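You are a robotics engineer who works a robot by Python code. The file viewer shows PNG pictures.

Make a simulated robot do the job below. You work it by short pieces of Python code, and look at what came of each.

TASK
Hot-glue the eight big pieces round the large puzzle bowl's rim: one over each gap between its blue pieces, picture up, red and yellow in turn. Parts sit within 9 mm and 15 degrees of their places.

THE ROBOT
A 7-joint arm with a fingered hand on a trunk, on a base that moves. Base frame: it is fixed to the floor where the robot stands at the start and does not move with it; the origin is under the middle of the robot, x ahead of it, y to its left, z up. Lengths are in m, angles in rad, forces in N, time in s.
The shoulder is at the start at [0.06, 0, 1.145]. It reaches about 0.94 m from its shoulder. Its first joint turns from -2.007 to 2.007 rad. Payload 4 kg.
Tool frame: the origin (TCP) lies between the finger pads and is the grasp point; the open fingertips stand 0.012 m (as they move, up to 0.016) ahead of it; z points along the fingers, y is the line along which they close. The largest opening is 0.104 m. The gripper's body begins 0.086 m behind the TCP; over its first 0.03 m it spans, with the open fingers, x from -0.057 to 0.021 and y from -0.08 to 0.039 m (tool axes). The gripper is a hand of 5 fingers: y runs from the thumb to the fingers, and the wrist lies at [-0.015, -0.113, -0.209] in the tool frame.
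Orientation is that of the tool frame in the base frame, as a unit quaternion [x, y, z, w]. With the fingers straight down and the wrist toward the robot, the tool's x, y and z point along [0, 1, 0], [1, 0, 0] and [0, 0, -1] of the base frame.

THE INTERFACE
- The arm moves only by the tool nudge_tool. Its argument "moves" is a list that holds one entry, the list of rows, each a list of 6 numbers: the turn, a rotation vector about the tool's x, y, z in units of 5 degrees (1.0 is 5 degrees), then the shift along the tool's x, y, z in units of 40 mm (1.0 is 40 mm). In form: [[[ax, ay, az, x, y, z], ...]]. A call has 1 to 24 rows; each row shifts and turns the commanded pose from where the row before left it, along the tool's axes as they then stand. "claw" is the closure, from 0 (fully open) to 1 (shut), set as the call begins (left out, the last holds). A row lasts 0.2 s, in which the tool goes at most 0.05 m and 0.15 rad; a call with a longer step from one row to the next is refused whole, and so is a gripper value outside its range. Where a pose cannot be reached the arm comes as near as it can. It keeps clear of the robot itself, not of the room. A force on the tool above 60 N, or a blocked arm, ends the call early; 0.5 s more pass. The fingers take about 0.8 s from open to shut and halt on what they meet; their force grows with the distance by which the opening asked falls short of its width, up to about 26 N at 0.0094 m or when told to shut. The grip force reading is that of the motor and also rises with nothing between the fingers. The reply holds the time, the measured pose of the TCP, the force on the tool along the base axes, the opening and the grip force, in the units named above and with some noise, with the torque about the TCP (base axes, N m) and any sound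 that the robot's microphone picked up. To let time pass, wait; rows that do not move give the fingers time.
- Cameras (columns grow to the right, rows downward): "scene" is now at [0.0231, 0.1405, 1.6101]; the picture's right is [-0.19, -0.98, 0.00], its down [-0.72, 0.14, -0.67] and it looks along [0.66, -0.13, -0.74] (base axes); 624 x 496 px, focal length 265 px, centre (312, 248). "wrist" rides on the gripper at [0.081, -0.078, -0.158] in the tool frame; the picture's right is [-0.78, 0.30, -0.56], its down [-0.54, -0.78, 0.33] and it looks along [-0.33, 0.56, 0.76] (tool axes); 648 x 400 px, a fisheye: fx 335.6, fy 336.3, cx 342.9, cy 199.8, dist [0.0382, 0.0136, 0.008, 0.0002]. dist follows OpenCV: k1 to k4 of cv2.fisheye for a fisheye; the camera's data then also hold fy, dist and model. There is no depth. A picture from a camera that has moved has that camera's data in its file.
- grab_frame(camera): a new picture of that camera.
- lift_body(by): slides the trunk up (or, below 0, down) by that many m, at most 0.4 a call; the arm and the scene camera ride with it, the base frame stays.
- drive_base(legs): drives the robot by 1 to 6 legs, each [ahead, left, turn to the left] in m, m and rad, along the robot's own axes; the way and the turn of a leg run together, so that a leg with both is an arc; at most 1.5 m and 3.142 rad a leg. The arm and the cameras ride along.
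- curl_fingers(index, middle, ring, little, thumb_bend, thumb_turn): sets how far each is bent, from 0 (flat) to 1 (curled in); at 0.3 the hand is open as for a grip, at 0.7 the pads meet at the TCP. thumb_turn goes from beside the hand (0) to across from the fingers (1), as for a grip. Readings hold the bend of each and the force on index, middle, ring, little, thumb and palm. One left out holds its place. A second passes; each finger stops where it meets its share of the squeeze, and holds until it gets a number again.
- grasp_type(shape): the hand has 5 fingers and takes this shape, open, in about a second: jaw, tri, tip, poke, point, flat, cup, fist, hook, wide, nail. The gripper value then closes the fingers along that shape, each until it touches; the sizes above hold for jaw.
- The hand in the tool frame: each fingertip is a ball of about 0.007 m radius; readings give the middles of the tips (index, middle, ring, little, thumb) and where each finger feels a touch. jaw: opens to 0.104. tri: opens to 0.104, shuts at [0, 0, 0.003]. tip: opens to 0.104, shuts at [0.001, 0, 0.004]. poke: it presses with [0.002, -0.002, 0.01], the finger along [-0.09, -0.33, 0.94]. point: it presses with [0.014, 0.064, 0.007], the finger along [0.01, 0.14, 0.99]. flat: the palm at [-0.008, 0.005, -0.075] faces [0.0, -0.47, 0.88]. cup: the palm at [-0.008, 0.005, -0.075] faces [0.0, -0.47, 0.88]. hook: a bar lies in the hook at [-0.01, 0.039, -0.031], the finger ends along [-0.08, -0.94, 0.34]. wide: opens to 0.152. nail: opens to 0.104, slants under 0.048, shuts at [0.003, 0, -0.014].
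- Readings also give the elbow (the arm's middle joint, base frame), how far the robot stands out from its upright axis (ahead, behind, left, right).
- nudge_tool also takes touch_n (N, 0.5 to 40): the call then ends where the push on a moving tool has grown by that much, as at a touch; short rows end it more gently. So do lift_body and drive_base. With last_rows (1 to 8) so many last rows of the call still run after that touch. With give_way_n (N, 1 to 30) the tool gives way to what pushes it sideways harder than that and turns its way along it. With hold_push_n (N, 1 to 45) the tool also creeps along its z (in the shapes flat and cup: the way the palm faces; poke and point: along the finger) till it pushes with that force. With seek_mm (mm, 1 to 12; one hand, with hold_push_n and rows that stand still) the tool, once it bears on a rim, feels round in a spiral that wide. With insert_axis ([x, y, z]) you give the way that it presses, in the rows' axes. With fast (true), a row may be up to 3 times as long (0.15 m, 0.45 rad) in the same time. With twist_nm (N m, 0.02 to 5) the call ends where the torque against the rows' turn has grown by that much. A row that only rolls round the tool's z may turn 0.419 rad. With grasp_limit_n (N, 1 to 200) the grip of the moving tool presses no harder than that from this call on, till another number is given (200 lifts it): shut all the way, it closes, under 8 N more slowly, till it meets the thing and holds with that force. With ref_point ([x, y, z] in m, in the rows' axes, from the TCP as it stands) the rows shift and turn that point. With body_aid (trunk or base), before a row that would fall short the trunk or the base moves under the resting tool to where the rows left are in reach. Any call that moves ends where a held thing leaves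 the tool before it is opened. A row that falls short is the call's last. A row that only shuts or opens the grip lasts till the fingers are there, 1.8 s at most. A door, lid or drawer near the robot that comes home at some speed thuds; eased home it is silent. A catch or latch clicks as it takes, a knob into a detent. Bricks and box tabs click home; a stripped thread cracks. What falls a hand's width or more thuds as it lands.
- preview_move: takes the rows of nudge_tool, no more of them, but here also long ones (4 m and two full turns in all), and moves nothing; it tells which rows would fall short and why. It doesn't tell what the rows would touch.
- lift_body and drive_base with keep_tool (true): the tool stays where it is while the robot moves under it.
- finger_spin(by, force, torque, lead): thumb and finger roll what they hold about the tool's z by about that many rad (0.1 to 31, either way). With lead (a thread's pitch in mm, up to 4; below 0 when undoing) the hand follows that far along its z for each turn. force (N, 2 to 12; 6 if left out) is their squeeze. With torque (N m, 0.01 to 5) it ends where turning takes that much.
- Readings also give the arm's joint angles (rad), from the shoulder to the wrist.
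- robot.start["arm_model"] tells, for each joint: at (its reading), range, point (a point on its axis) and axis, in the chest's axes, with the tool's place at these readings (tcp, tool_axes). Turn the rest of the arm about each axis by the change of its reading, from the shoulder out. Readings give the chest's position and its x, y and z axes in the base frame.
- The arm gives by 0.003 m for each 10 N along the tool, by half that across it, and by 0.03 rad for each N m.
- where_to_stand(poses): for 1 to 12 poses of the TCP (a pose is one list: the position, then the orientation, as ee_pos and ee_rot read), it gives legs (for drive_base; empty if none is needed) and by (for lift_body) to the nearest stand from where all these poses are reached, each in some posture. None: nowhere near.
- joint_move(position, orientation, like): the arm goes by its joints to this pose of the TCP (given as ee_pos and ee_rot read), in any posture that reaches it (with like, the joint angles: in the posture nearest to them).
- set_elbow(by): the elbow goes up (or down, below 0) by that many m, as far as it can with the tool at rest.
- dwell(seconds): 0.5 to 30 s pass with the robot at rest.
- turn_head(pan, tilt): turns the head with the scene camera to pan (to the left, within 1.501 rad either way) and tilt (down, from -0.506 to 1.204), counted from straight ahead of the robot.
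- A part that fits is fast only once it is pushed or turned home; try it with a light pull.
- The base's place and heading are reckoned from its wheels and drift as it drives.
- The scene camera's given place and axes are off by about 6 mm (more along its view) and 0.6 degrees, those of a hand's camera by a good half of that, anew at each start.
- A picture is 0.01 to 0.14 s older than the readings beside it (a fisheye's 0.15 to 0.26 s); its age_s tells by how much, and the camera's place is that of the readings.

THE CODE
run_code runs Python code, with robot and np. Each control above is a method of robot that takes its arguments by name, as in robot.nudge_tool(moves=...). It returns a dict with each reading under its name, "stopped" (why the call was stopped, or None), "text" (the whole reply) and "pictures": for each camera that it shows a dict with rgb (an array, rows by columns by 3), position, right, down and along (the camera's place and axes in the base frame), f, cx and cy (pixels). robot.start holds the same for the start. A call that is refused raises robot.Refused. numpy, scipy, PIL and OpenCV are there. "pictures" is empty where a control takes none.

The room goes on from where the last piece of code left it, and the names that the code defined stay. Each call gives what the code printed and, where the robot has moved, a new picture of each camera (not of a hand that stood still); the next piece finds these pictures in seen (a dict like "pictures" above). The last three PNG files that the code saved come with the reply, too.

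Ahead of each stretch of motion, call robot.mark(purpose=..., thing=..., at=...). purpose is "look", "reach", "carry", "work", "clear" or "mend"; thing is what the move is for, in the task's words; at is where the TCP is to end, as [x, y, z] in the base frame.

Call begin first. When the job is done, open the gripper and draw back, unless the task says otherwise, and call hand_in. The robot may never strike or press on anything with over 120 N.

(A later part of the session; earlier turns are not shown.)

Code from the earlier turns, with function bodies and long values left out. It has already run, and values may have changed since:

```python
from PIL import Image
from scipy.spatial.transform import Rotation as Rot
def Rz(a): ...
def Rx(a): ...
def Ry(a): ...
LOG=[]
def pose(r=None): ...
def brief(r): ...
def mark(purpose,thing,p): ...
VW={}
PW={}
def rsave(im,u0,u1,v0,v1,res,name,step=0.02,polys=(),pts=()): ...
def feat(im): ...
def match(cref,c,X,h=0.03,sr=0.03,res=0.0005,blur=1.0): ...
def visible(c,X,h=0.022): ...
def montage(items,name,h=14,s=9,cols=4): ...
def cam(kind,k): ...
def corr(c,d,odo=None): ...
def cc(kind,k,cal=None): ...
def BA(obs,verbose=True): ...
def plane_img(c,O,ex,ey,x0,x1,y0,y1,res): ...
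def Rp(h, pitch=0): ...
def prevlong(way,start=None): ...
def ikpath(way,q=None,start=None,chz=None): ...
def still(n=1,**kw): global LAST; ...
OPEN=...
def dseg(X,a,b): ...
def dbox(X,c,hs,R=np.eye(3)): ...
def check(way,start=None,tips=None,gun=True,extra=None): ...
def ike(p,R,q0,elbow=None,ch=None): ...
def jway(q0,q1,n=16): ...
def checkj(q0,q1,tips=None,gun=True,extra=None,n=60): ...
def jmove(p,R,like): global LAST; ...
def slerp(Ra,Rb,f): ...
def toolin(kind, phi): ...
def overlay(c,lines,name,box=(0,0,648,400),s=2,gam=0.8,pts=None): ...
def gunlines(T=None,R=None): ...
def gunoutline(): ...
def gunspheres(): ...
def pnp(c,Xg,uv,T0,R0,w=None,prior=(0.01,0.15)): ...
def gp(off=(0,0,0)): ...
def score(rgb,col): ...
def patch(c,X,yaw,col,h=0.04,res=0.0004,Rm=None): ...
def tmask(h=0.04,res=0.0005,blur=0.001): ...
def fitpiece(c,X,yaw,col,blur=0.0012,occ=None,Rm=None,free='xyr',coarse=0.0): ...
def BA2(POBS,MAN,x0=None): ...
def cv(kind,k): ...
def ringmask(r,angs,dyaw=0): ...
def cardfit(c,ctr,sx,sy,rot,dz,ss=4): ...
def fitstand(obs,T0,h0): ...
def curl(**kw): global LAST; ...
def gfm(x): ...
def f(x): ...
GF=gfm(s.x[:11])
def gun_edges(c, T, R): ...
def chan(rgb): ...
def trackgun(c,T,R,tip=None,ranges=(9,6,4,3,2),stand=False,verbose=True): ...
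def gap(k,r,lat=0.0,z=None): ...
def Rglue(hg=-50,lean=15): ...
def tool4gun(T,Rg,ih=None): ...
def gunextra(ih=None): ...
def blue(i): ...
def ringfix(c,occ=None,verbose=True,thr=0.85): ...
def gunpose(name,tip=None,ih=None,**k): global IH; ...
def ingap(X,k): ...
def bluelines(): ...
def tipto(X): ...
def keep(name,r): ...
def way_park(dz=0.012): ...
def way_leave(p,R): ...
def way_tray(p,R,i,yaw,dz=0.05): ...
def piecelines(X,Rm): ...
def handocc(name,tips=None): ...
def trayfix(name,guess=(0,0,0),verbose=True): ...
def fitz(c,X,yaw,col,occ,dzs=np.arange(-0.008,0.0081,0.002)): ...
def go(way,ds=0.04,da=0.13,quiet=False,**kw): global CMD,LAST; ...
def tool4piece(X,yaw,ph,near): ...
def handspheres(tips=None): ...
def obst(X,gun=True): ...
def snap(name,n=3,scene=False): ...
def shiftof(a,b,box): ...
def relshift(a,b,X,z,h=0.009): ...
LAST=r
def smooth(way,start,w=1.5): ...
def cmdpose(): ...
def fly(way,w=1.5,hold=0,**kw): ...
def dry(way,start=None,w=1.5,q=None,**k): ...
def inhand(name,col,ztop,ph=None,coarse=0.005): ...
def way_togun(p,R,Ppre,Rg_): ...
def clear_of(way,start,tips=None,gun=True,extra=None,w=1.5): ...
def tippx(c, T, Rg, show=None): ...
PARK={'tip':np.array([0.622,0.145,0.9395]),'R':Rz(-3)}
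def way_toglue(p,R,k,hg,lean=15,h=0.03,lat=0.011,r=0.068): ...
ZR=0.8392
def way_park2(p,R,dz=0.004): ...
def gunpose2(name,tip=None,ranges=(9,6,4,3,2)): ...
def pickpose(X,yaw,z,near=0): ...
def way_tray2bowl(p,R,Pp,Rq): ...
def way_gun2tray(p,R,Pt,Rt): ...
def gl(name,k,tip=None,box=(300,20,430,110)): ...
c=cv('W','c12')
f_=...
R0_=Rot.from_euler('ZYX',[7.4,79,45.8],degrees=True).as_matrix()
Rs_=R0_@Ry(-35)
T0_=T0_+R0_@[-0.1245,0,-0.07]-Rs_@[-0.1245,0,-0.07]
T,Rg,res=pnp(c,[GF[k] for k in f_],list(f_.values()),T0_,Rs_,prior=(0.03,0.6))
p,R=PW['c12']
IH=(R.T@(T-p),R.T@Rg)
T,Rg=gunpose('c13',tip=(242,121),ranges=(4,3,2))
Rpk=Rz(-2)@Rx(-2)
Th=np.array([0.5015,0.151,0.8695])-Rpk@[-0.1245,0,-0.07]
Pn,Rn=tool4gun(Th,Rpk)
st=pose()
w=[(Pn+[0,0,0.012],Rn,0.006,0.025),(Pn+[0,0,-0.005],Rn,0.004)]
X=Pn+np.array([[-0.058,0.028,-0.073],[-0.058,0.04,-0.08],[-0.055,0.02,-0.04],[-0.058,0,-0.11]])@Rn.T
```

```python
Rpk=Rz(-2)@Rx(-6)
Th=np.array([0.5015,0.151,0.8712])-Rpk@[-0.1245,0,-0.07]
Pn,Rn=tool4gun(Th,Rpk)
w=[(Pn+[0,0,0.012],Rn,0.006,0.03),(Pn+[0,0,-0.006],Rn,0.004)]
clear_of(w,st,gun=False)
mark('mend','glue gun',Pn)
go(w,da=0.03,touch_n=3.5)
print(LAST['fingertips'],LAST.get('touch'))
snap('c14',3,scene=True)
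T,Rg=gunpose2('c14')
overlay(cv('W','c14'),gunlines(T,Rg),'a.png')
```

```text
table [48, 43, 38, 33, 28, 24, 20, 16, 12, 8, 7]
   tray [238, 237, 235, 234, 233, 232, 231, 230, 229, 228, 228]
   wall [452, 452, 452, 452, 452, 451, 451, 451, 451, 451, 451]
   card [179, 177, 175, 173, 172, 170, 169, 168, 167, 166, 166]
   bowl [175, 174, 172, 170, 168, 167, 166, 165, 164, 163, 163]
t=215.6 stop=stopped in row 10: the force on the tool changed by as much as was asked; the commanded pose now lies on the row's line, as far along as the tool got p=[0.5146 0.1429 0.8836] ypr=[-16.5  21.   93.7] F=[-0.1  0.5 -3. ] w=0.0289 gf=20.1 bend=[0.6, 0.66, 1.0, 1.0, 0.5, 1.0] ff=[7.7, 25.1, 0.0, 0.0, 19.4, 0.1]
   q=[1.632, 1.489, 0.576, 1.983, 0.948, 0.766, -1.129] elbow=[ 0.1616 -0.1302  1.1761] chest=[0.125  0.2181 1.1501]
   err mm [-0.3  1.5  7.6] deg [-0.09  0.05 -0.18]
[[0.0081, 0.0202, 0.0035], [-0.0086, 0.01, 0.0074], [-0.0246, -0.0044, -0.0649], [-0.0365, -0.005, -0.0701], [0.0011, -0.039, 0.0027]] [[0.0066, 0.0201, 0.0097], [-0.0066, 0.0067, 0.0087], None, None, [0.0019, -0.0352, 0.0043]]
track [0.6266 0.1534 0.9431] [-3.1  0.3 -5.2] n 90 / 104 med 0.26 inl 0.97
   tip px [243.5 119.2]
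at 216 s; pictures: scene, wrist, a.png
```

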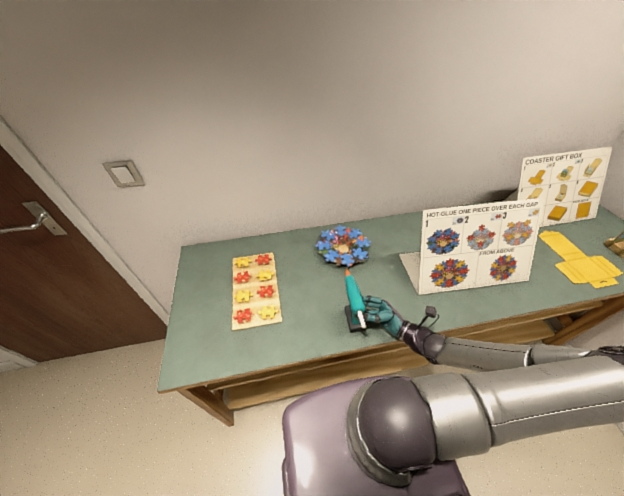

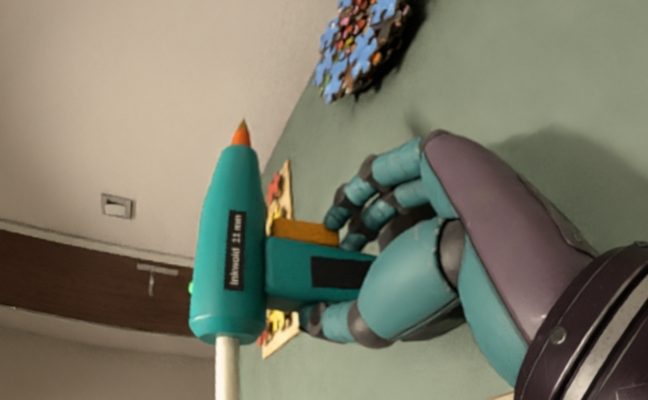

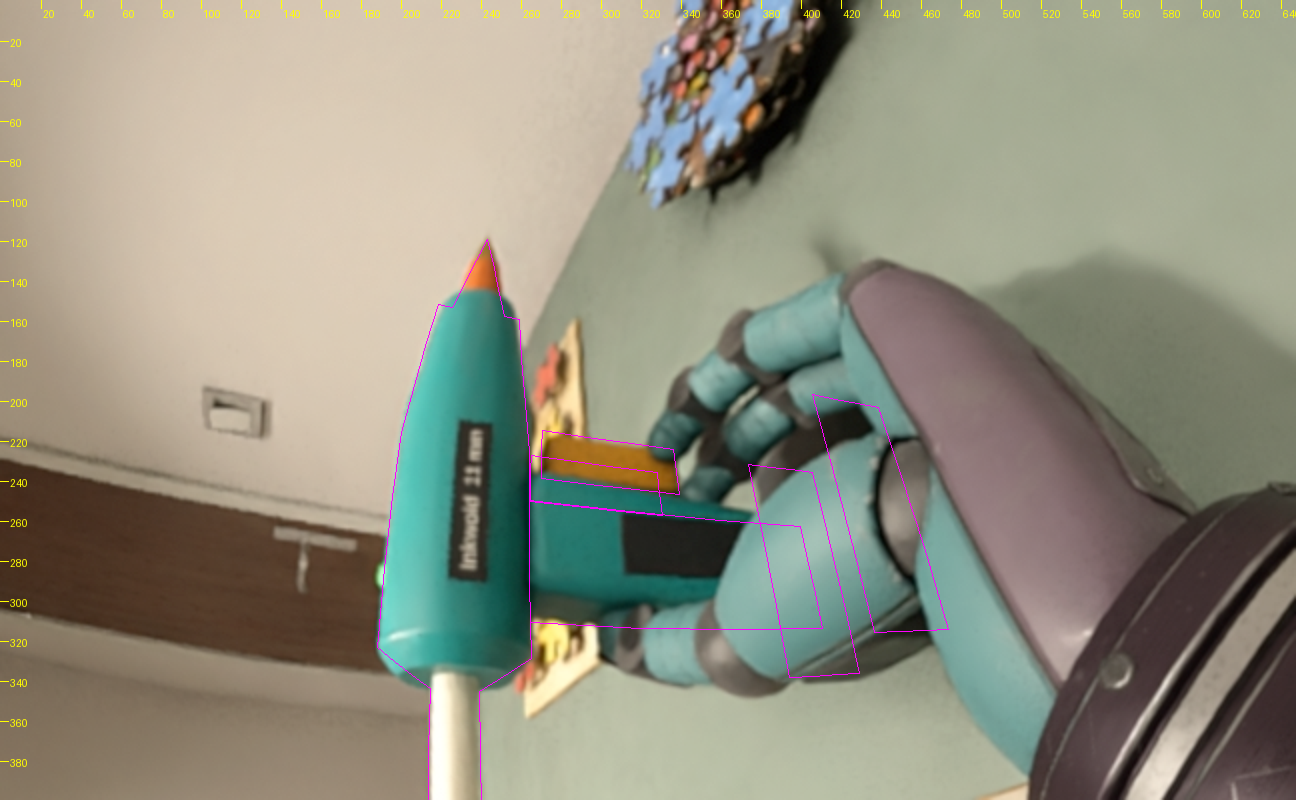

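```python
for r in LOG:
    if 'finger forces' in r and max(r['finger forces'])>1.5 and r['clock']<80:
        print(r['clock'],r['shape'],r['grip_width'],r['grasp_force'],r['bend'],r['finger forces'],np.array(r['fingertips'])[:,1].round(3).tolist())
# trigger travel seen in the pictures
ims=[]
for n in ['c4','c5','c6','c8','c9','c10','c11']:
    ims.append(np.array(Image.fromarray(VW[n]['rgb']).crop((280,140,400,260)).resize((360,360),Image.BICUBIC)))
print([k for k in VW.keys()])
Image.fromarray((255*(np.vstack([np.hstack(ims[:4]),np.hstack(ims[4:]+[ims[0]*0])])/255.)**0.6).astype(np.uint8)).save('a.png')
```

```text
15.3 jaw 0.0277 25.7 [0.58, 0.59, 0.59, 0.46, 0.57, 1.0] [16.4, 5.5, 2.6, 0.1, 24.4, 0.1] [0.022, 0.022, 0.022, 0.04, -0.024]
16.9 jaw 0.0274 26.3 [0.58, 0.59, 0.59, 0.45, 0.57, 1.0] [16.1, 5.3, 3.1, 0.1, 24.4, 0.0] [0.022, 0.022, 0.022, 0.04, -0.025]
22.2 jaw 0.0272 25.7 [0.59, 0.59, 0.59, 0.45, 0.57, 1.0] [15.9, 5.3, 3.3, 0.0, 24.0, 0.0] [0.022, 0.022, 0.022, 0.04, -0.025]
23.8 jaw 0.0272 26.3 [0.59, 0.59, 0.59, 0.45, 0.57, 1.0] [16.0, 5.3, 3.3, 0.1, 24.4, 0.1] [0.022, 0.022, 0.022, 0.04, -0.025]
53.0 jaw 0.0299 18.3 [0.6, 0.6, 0.59, 0.45, 0.57, 1.0] [10.4, 4.3, 1.5, 0.1, 15.8, 0.0] [0.02, 0.021, 0.021, 0.042, -0.024]
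54.8 jaw 0.0264 26.4 [0.6, 0.6, 0.6, 0.49, 0.57, 1.0] [15.1, 5.2, 2.6, 0.0, 23.2, 0.0] [0.02, 0.02, 0.021, 0.036, -0.024]
59.4 jaw 0.0259 25.8 [0.61, 0.6, 0.6, 0.51, 0.57, 1.0] [14.3, 6.6, 2.9, 0.1, 23.9, 0.0] [0.019, 0.02, 0.021, 0.033, -0.024]
60.3 jaw 0.0259 26.0 [0.61, 0.6, 0.6, 0.51, 0.57, 1.0] [14.3, 6.4, 3.1, 0.0, 23.9, 0.0] [0.019, 0.02, 0.021, 0.033, -0.024]
61.9 jaw 0.0263 26.4 [0.61, 0.61, 0.6, 0.52, 0.57, 1.0] [15.6, 6.1, 2.6, 0.0, 24.9, 0.0] [0.019, 0.02, 0.02, 0.032, -0.024]
62.3 jaw 0.0263 25.8 [0.61, 0.61, 0.6, 0.53, 0.57, 1.0] [15.6, 6.2, 2.9, 0.0, 25.0, 0.1] [0.019, 0.02, 0.02, 0.032, -0.024]
79.5 fingers 0.0562 14.2 [0.31, 0.52, 0.58, 0.3, 0.72, 0.98] [3.5, 4.9, 7.3, 0.1, 12.9, 0.1] [0.059, 0.028, 0.023, 0.057, -0.013]
['1', 'tray', 'bowl', 'gun', '0', 'gun2', 'gun3', 'gun4', 'gun5', 'gun6', 'side', 'side2', 'ly1', 'ly2', 'ly3', 'ly4', 'ly5', 'ly6', 'up1', 'up2', 'over', 'pre1', 'grip0', 'grip1', 'grip1b', 'grip2', 'grip3', 'gl1', 'gl2', 'gl3', 'sq1', 'sq3', 'sq4', 'pk1', 'pk2', 'pp1', 'pp2', 'pl1', 'pl2', 'pl3', 'pl4', 't0', 't1', 't2', 't3', 't4', 't5', 't6', 't7', 'b1', 'c0', 'c1', 'c2', 'c3', 'c4', 'c5', 'c6', 'c7', 'c8', 'c9', 'c10', 'c11', 'c12', 'c13', 'c14']
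at 216 s; pictures: a.png
```

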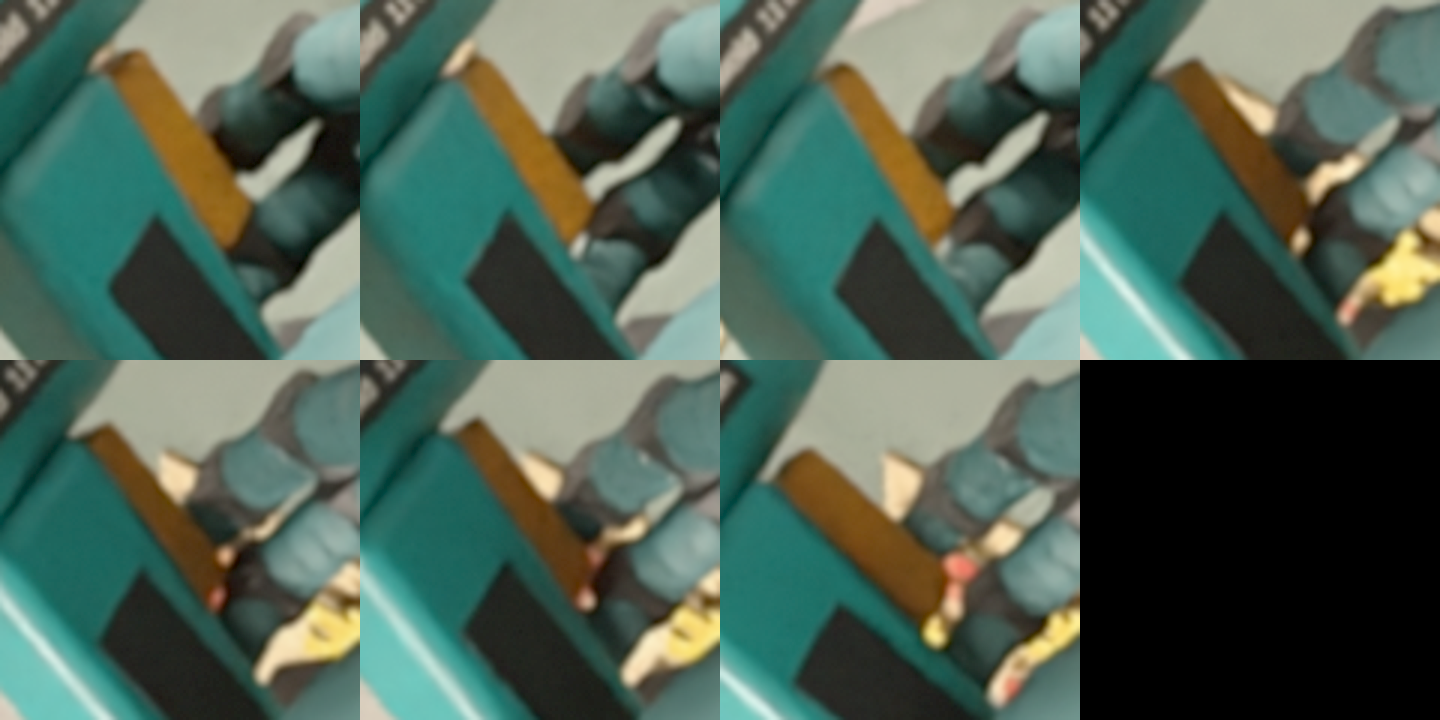

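```python
p,R=pose()
GUN={'tip':np.array([0.6266,0.1465,0.9395]),'R':Rz(-3)}
Ppre,Rg_=gp((0.006,-0.075,0.02))
mark('mend','glue gun',Ppre)
go([(p+[0,0,-0.002],R,0.0007)],claw=1,grasp_limit_n=6)
go([(p+[0,0,-0.0025],R,0.0002)],claw=0,grasp_limit_n=200)
snap('c15',3,scene=True)
T,Rg,_=trackgun(cv('W','c15'),GUN['tip'],GUN['R'],ranges=(12,9,6,4,3,2),stand=True)
overlay(cv('W','c15'),gunlines(T,Rg),'a.png')
```

```text
t=216.7 stop=None p=[0.5138 0.1419 0.8818] ypr=[-16.5  20.9  93.9] F=[-0.6  0.2 -2.5] w=0.0332 gf=6.6 bend=[0.59, 0.66, 1.0, 1.0, 0.5, 0.99] ff=[2.7, 14.0, 0.1, 0.0, 8.0, 0.1]
   q=[1.63, 1.494, 0.572, 1.977, 0.944, 0.768, -1.131] elbow=[ 0.1624 -0.1289  1.1742] chest=[0.125  0.2181 1.1501]
   err mm [-0.9 -1.   0.2] deg [ 0.15 -0.18 -0.08]
t=218.9 stop=None p=[0.5164 0.1423 0.8814] ypr=[-16.6  21.   93.8] F=[-0.5  1.  -0.4] w=0.0976 gf=0.0 bend=[0.31, 0.3, 0.95, 0.96, 0.13, 0.97] ff=[0.0, 0.0, 0.0, 0.0, 0.0, 0.0]
   q=[1.628, 1.494, 0.574, 1.977, 0.946, 0.766, -1.131] elbow=[ 0.1648 -0.1286  1.176 ] chest=[0.1249 0.2182 1.1502]
   err mm [ 1.8 -0.5  0.3] deg [ 0.09  0.   -0.13]
track [0.6253 0.1557 0.9385] [3.4 0.3 0. ] n 84 / 104 med 0.25 inl 1.0
at 219 s; pictures: scene, wrist, a.png
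```

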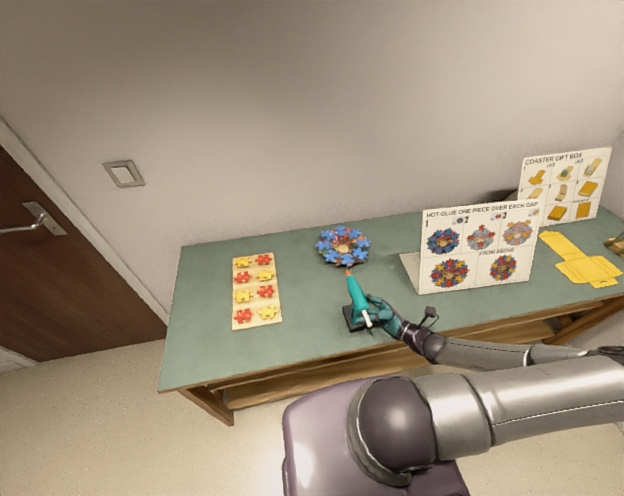

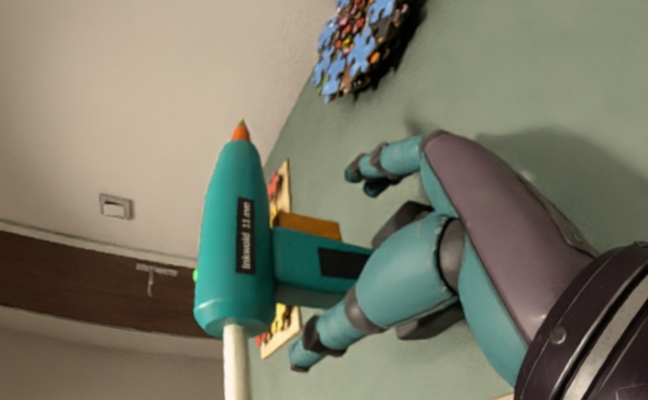

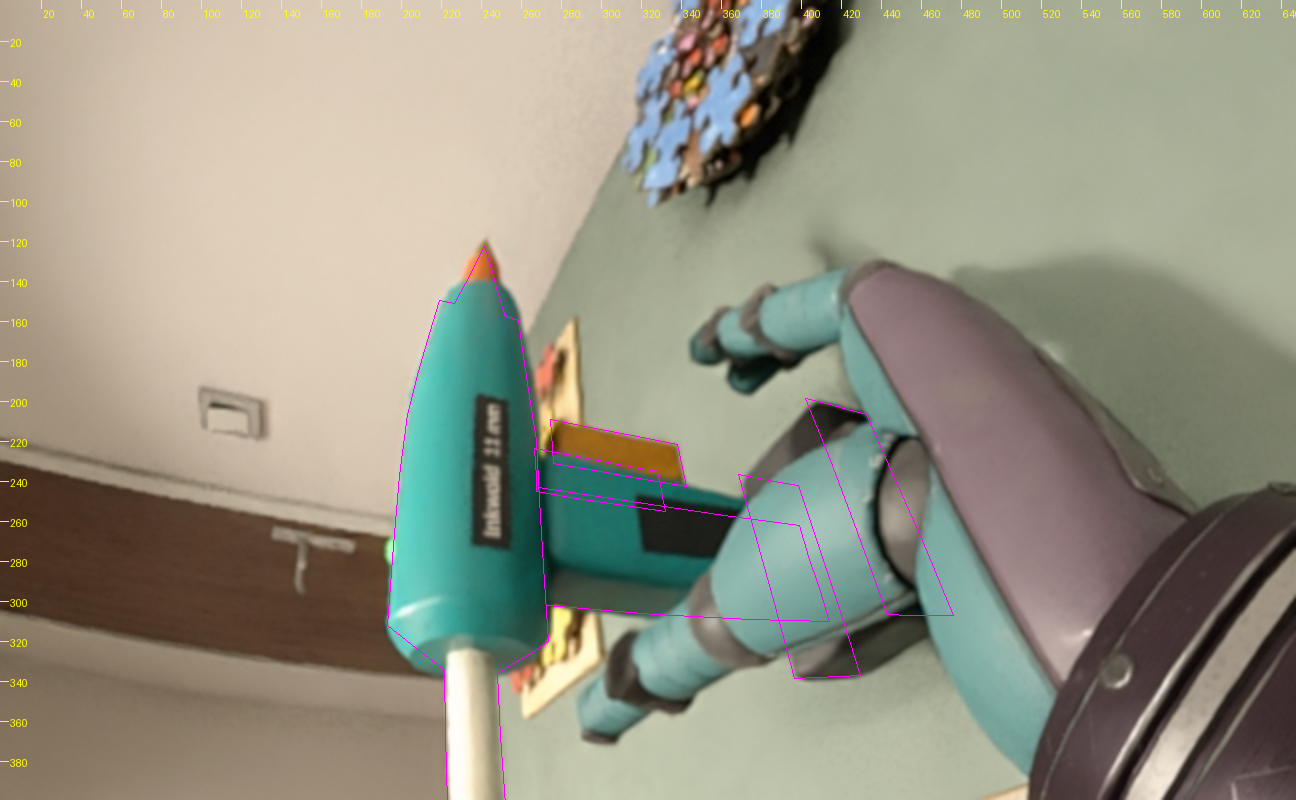

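```python
def gunstand(name,tip=None,ranges=(12,9,6,4,3,2)):
    global GUN
    c=cv('W',name)
    T,Rg,_=trackgun(c,GUN['tip'],GUN['R'],ranges=ranges,stand=True,verbose=False)
    if tip is None: b,d=tippx(c,T,Rg); tip=b+4.0*d
    T,Rg,_=trackgun(c,T,Rg,tip=np.array(tip,float),ranges=(4,3,2),stand=True)
    GUN={'tip':np.r_[T[:2],0.9395],'R':Rz(np.degrees(np.arctan2(Rg[1,0],Rg[0,0])))}
gunstand('c15',tip=(242,120))
p,R=pose()
Ppre,Rg_=gp((0.005,-0.07,0.02))
w=[(p+GUN['R']@[0,-0.04,0.008],R,0.012),(Ppre,Rg_,0.02,0.11)]
clear_of(w,(p,R))
fly(w)
LAST=robot.grasp_type(shape='jaw'); LOG.append(LAST); brief(LAST)
snap('c16',3,scene=True); gunstand('c16')
overlay(cv('W','c16'),gunlines(),'a.png')
```

```text
track [0.6257 0.1535 0.9391] [2.3 0.  0. ] n 86 / 104 med 0.27 inl 0.98
   table [13, 15, 17, 20, 23, 27, 31, 37, 43, 49, 55, 57]
   tray [243, 254, 266, 276, 282, 284, 286, 288, 289, 290, 291, 291]
   wall [417, 417, 416, 416, 416, 416, 417, 418, 419, 420, 422, 423]
   card [164, 156, 146, 137, 130, 123, 116, 111, 106, 102, 99, 99]
   bowl [128, 127, 126, 127, 127, 127, 128, 130, 131, 134, 137, 138]
   gun [12, 10, 11, 15, 22, 30, 38, 44, 50, 47, 44, 43]
t=223.8 stop=None p=[0.5073 0.0781 0.889 ] ypr=[  5.3 -10.6  74.9] F=[ 0.3 -0.6  0.9] w=0.0976 gf=0.0 bend=[0.31, 0.3, 0.95, 0.96, 0.13, 0.97] ff=[0.0, 0.0, 0.0, 0.0, 0.0, 0.0]
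   q=[1.522, 1.45, 0.634, 1.62, 0.548, 1.171, -1.302] elbow=[ 0.2023 -0.1279  1.1922] chest=[0.1252 0.2179 1.1502]
   err mm [-0.1 -1.3 -0.5] deg [0.2  0.02 0.1 ]
   rows 12  took 4.9
t=224.7 stop=None p=[0.5074 0.0781 0.8889] ypr=[  5.3 -10.7  74.9] F=[ 0.1  0.5 -0.3] w=0.0976 gf=0.1 bend=[0.31, 0.3, 0.36, 0.39, 0.12, 0.98] ff=[0.0, 0.1, 0.1, 0.0, 0.1, 0.1]
   q=[1.522, 1.45, 0.634, 1.62, 0.548, 1.171, -1.302] elbow=[ 0.1999 -0.1295  1.191 ] chest=[0.1252 0.2179 1.1502]
track [0.6282 0.1542 0.9402] [2.6 0.  0. ] n 104 / 104 med 0.27 inl 1.0
at 225 s; pictures: scene, wrist, a.png
```

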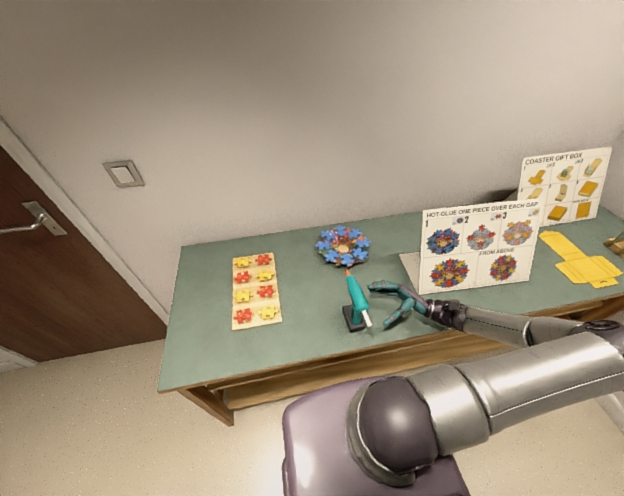

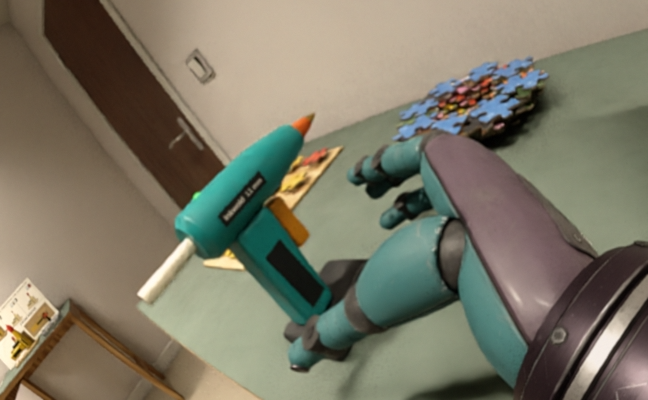

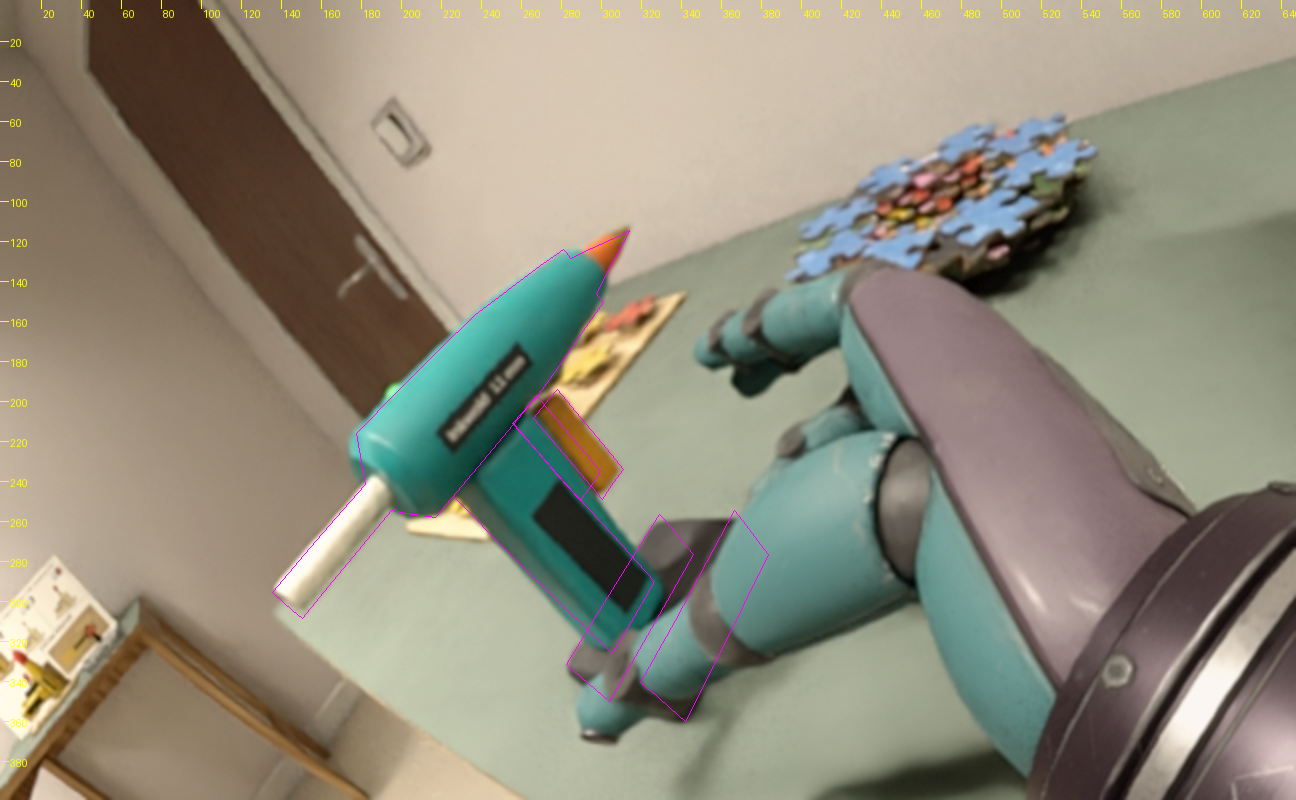

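```python
print(LAST['fingertips'])
Pg_,Rg_=gp((0.003,-0.006,0.003))
w=[(gp((0.005,-0.035,0.01))[0],Rg_,0.02),(Pg_,Rg_,0.012)]
clear_of(w,pose(),tips=OPEN)
mark('reach','glue gun',Pg_)
fly(w)
print(LAST['fingertips'])
if not LAST['stopped'] and max(LAST['finger forces'])<0.5:
    still(6,claw=1,grasp_limit_n=8); print(LAST['fingertips'],LAST.get('touch'))
snap('c17',3)
p,R=pose(); IH=(R.T@(GUN['tip']-p),R.T@GUN['R'])
T,Rg=gunpose2('c17')
print('fingers on gun',((np.array(LAST['fingertips'])-IH[0])@IH[1]).round(4).tolist())
overlay(cv('W','c17'),gunlines(T,Rg),'a.png')
```

```text
[[0.0063, 0.0582, 0.0036], [-0.0104, 0.0592, 0.0041], [-0.0264, 0.0509, 0.0013], [-0.0442, 0.0491, -0.0149], [0.0, -0.059, 0.0002]]
   table [55, 50, 46, 43, 41, 40]
   tray [285, 268, 251, 239, 228, 224]
   wall [416, 415, 415, 417, 418, 418]
   card [101, 112, 124, 129, 133, 135]
   bowl [127, 124, 123, 124, 125, 126]
   gun [42, 32, 22, 16, 13, 11]
t=226.6 stop=None p=[0.5044 0.1435 0.8722] ypr=[  5.2 -10.6  74.9] F=[ 0.7 -0.8  0.3] w=0.0952 gf=0.0 bend=[0.31, 0.3, 0.3, 0.3, 0.35, 0.97] ff=[0.1, 0.1, 0.2, 0.0, 0.0, 0.0]
   q=[1.52, 1.508, 0.642, 1.765, 0.565, 1.0, -1.403] elbow=[ 0.201  -0.1341  1.1697] chest=[0.1251 0.218  1.1502]
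   err mm [-1.   0.  -0.3] deg [ 0.14  0.07 -0.19]
   rows 6  took 1.9
[[0.0063, 0.0582, 0.0036], [-0.0104, 0.0592, 0.0041], [-0.0274, 0.0594, -0.0001], [-0.0421, 0.0574, -0.0185], [0.0, -0.059, 0.0002]]
t=231.0 stop=None p=[0.5048 0.1437 0.872 ] ypr=[  5.2 -10.5  74.8] F=[ 1.  -0.1  0.6] w=0.0422 gf=7.5 bend=[0.45, 0.63, 0.59, 0.47, 0.54, 1.0] ff=[4.4, 2.4, 0.0, 0.0, 5.4, 0.0]
   q=[1.518, 1.508, 0.642, 1.763, 0.565, 1.0, -1.403] elbow=[ 0.201  -0.1341  1.1697] chest=[0.1252 0.218  1.1502]
[[0.0061, 0.0408, 0.0038], [-0.0107, 0.0162, 0.0044], [-0.0282, 0.0224, -0.0009], [-0.0427, 0.0391, -0.0117], [0.0003, -0.0292, 0.0029]] [[0.0067, 0.0346, 0.0041], [-0.0106, 0.011, 0.0041], None, None, [-0.0008, -0.0224, 0.0036]]
track [0.6245 0.1538 0.9415] [ 2.1 -0.2  0.4] n 95 / 104 med 0.24 inl 0.98
   tip px [358.5  68.6]
fingers on gun [[-0.0804, 0.0026, -0.0553], [-0.1014, -0.0025, -0.0759], [-0.092, -0.0117, -0.0899], [-0.0728, -0.025, -0.0978], [-0.1481, -0.0036, -0.0732]]
at 231 s; pictures: scene, wrist, a.png
```

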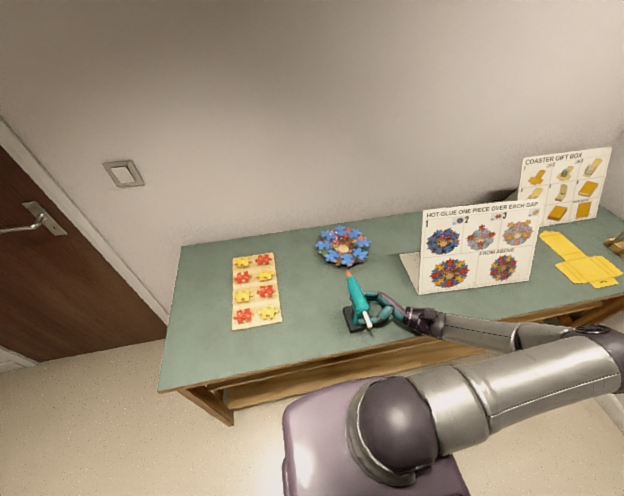

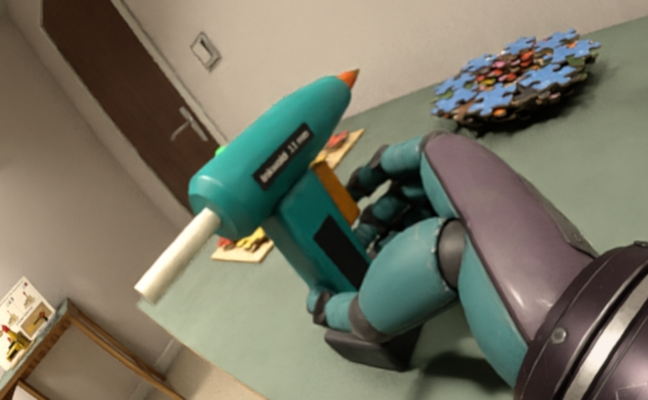

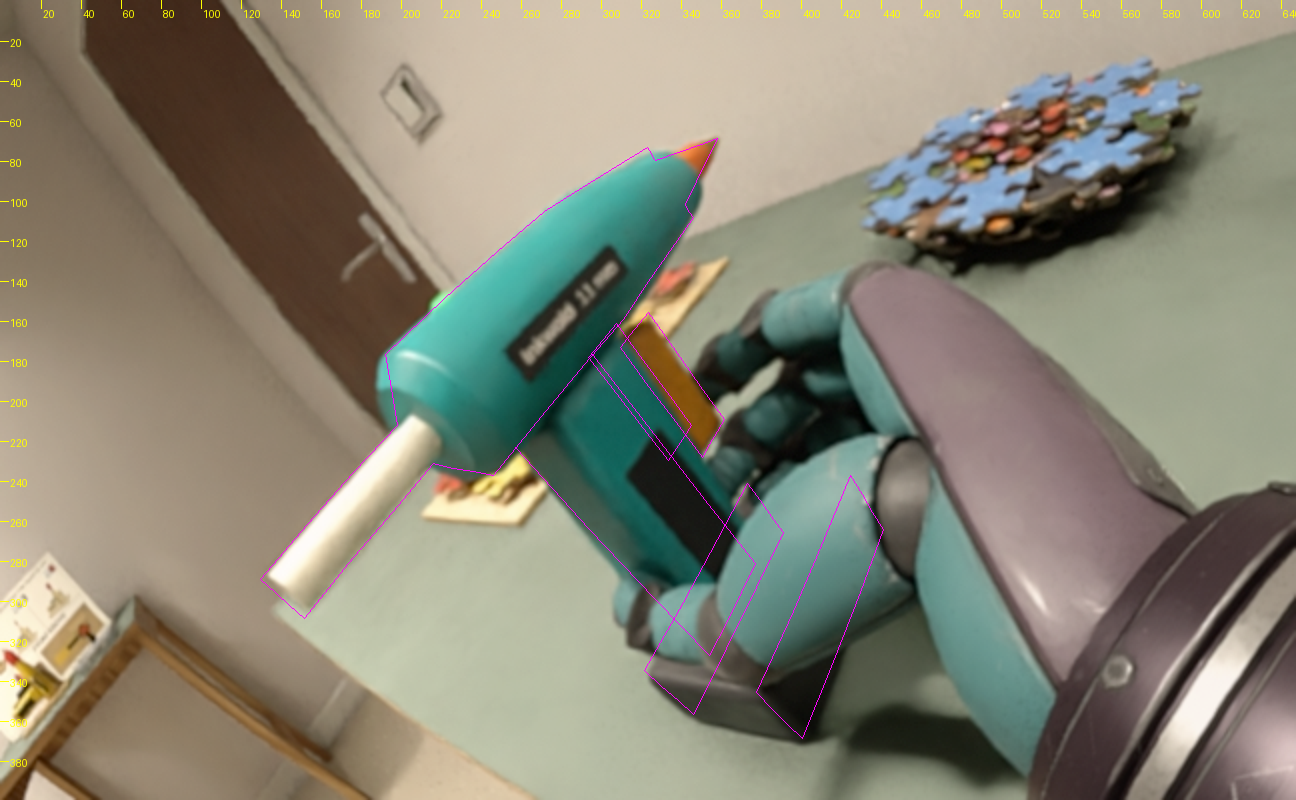

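```python
p,R=pose(); w=way_toglue(p,R,2,-50)
mark('carry','glue gun',w[-1][0])
fly([(p+[0,0,0.0005],R,0.0003),(p+[0.003,0,0.035],R,0.012)],claw=1,grasp_limit_n=13); print(LAST['fingertips'],LAST.get('touch'))
snap('c18',3)
T,Rg=gunpose2('c18')
print(((np.array(LAST['fingertips'])-IH[0])@IH[1]).round(4).tolist())
```

```text
t=232.9 stop=None p=[0.5093 0.1432 0.9066] ypr=[  5.2 -10.6  74.8] F=[-0.5 -0.2 -3.5] w=0.038 gf=13.0 bend=[0.46, 0.64, 0.6, 0.5, 0.56, 1.0] ff=[6.3, 4.7, 0.0, 0.0, 10.9, 0.0]
   q=[1.536, 1.424, 0.684, 1.827, 0.59, 0.993, -1.367] elbow=[ 0.1932 -0.1279  1.1977] chest=[0.1254 0.218  1.1502]
   err mm [ 1.5 -0.5 -0.4] deg [ 0.01 -0.12  0.  ]
   rows 7  took 1.9
[[0.0054, 0.0383, 0.0035], [-0.0104, 0.0149, 0.0046], [-0.0276, 0.0199, -0.0003], [-0.0418, 0.0354, -0.0115], [-0.0014, -0.0283, 0.0031]] [[0.0077, 0.0335, 0.0032], [-0.0094, 0.0114, 0.0042], None, None, [-0.0022, -0.0232, 0.0031]]
track [0.6231 0.151  0.9791] [ 2.  -2.4  1.6] n 95 / 104 med 0.26 inl 0.97
   tip px [355.9  65.4]
[[-0.0822, 0.0023, -0.0566], [-0.1029, -0.0024, -0.0752], [-0.0953, -0.0116, -0.0894], [-0.0777, -0.0254, -0.0975], [-0.147, -0.0039, -0.0723]]
at 233 s; pictures: scene, wrist
```

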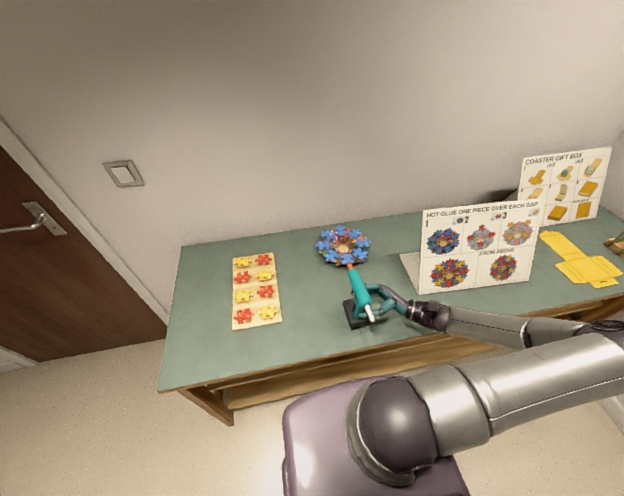

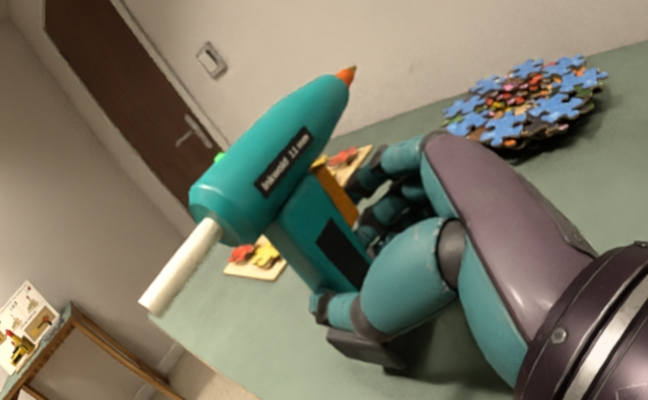

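```python
p,R=pose(); w=way_toglue(p-[0,0,0.035],R,2,-50,h=0.018)[1:]
w[0]=(w[0][0],w[0][1],0.04,0.14)
dry(w,gun=False,extra=gunextra())
fly(w,claw=1,grasp_limit_n=15)
T,Rg=gl('c19',2)
```

```text
rows 15 {'bowl': (0.012, 39, 14)} ik err 0.0001 max dq/s [0.3 0.3 0.1 0.1 0.4 0.2 0.7] q end [0.99 1.12 0.64 1.77 1.2  0.69 0.28] elbow [ 0.36 -0.05  1.3 ]
t=237.2 stop=None p=[0.7162 0.1915 0.9713] ypr=[ 15.2  70.1 139.9] F=[-0.5 -0.4 -4.1] w=0.0392 gf=15.5 bend=[0.46, 0.63, 0.6, 0.53, 0.55, 1.0] ff=[7.3, 7.9, 0.0, 0.0, 11.7, 0.0]
   q=[0.998, 1.126, 0.648, 1.78, 1.196, 0.684, 0.267] elbow=[ 0.3553 -0.0474  1.2985] chest=[0.1264 0.2184 1.1476]
   err mm [-2.   2.   0.3] deg [-0.24  0.03 -0.08]
   rows 15  took 4.3
[[0.0054, 0.0383, 0.0035], [-0.0102, 0.0153, 0.0044], [-0.0276, 0.0199, -0.0003], [-0.0429, 0.0319, -0.0116], [0.0011, -0.0267, 0.0022]] [[0.0057, 0.0334, 0.0044], [-0.0087, 0.0125, 0.0041], None, None, [-0.0007, -0.0223, 0.0033]]
track [0.791  0.1682 0.8568] [42.5 75.9 87. ] n 92 / 104 med 0.28 inl 0.97
   tip px [352.5  67.3]
tip in gap [0.0734 0.0062 0.0185]
fingers on gun [[-0.0844, 0.0005, -0.0563], [-0.1045, -0.0028, -0.0752], [-0.1477, -0.0053, -0.0705]]
at 237 s; pictures: scene, wrist, a.png
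```

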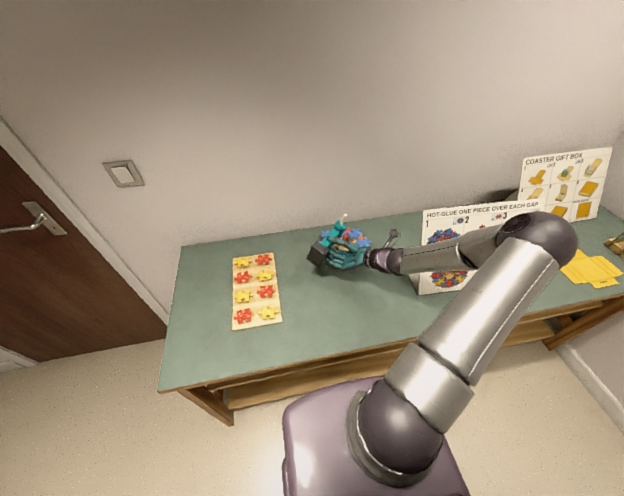

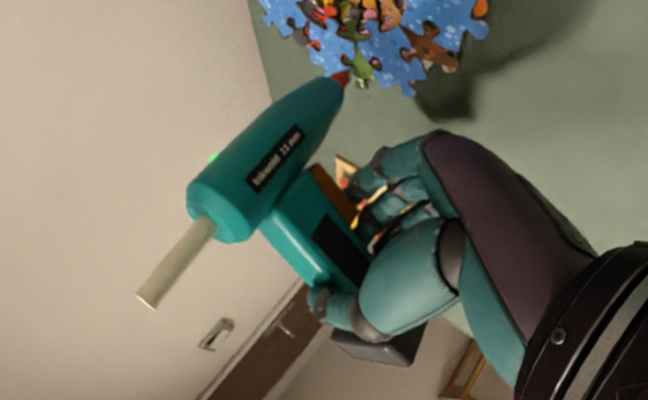

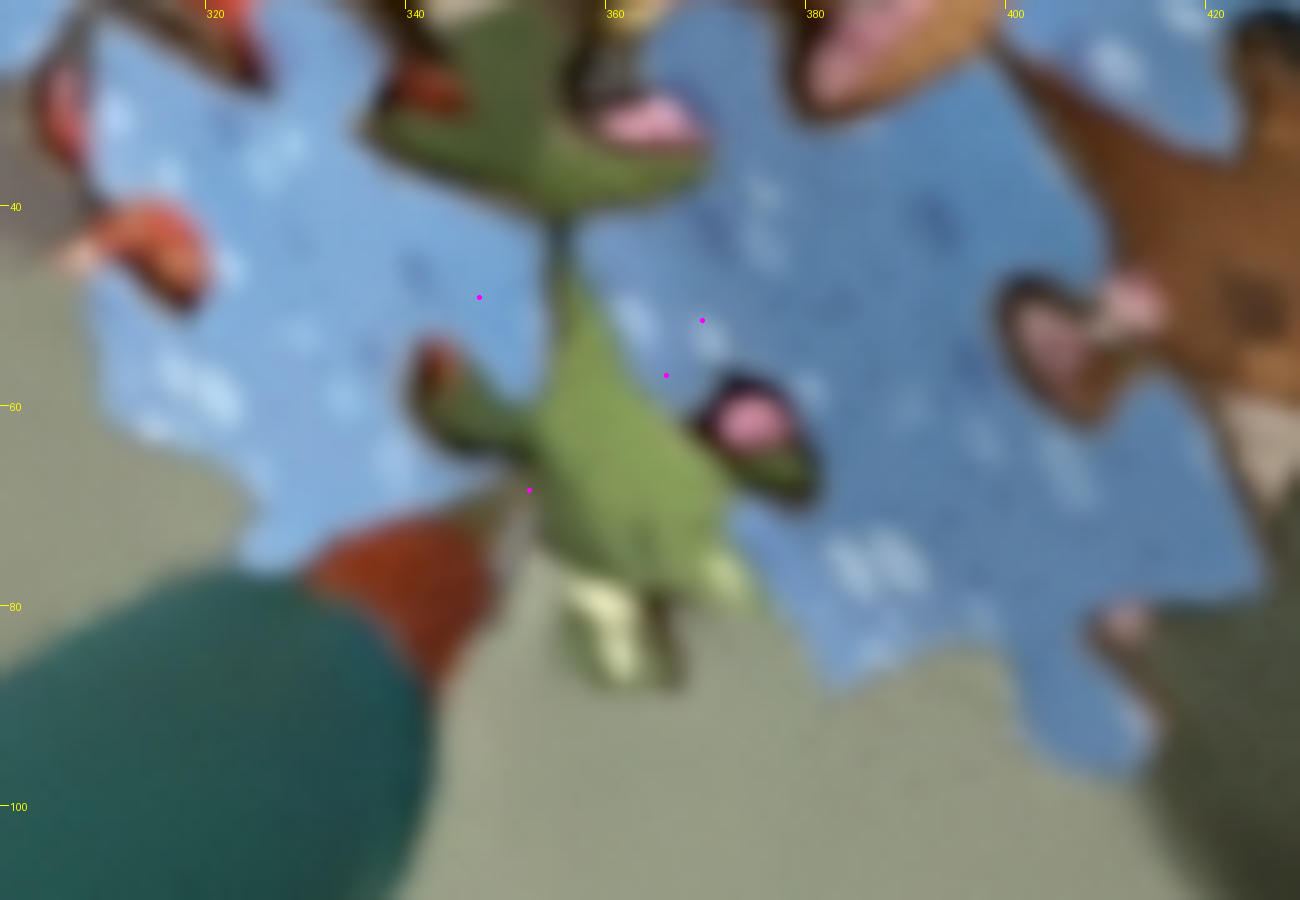

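```python
P1,R1=tipto(gap(2,0.0675,0.0105,ZR+0.009)); P2,_=tipto(gap(2,0.0675,-0.010,ZR+0.009))
mark('work','glue',P2)
fly([(P1,R1,0.006)])
p,R=cmdpose()
TG0=LAST['clock']
go([(p+(P1-p)*f+[0,0,-0.0002*f],R1) for f in (0.25,0.5,0.75,1.0)]+[(P2,R1,0.0055)],claw=1,grasp_limit_n=200)
T,Rg=gl('c20',2)
```

```text
t=238.3 stop=None p=[0.7152 0.1834 0.9632] ypr=[ 15.2  70.1 139.9] F=[ 0.9 -0.1 -4. ] w=0.0392 gf=14.8 bend=[0.46, 0.63, 0.6, 0.53, 0.55, 1.0] ff=[7.4, 8.0, 0.1, 0.1, 11.8, 0.0]
   q=[1.005, 1.143, 0.634, 1.768, 1.182, 0.698, 0.262] elbow=[ 0.3545 -0.0516  1.2934] chest=[0.1265 0.2183 1.1476]
   err mm [ 0.3 -1.1 -0.1] deg [-0.  0. -0.]
   rows 3  took 1.1
t=240.4 stop=None p=[0.735  0.1919 0.9637] ypr=[ 15.3  70.1 139.9] F=[ 0.1 -0.6 -3.6] w=0.0337 gf=25.7 bend=[0.48, 0.63, 0.61, 0.62, 0.55, 1.0] ff=[12.2, 12.7, 0.0, 0.1, 21.4, 0.1]
   q=[0.958, 1.161, 0.641, 1.717, 1.187, 0.684, 0.291] elbow=[ 0.3672 -0.0439  1.2867] chest=[0.1266 0.2184 1.1476]
   err mm [0.4 1.7 0.4] deg [0.   0.07 0.08]
[[0.0055, 0.036, 0.0041], [-0.0121, 0.0165, 0.0036], [-0.0283, 0.0188, 0.0], [-0.0416, 0.0215, -0.012], [0.0, -0.0249, 0.0031]] [[0.0057, 0.0309, 0.0043], [-0.0112, 0.0135, 0.0038], None, None, [-0.0009, -0.0213, 0.0033]]
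track [0.8076 0.1688 0.8453] [42.7 76.  87.7] n 93 / 104 med 0.26 inl 0.97
   tip px [354.8  66.4]
tip in gap [ 0.0693 -0.0099  0.0071]
fingers on gun [[-0.0877, 0.0018, -0.0561], [-0.104, -0.0033, -0.0761], [-0.1468, -0.0039, -0.0707]]
at 240 s; pictures: scene, wrist, a.png
```

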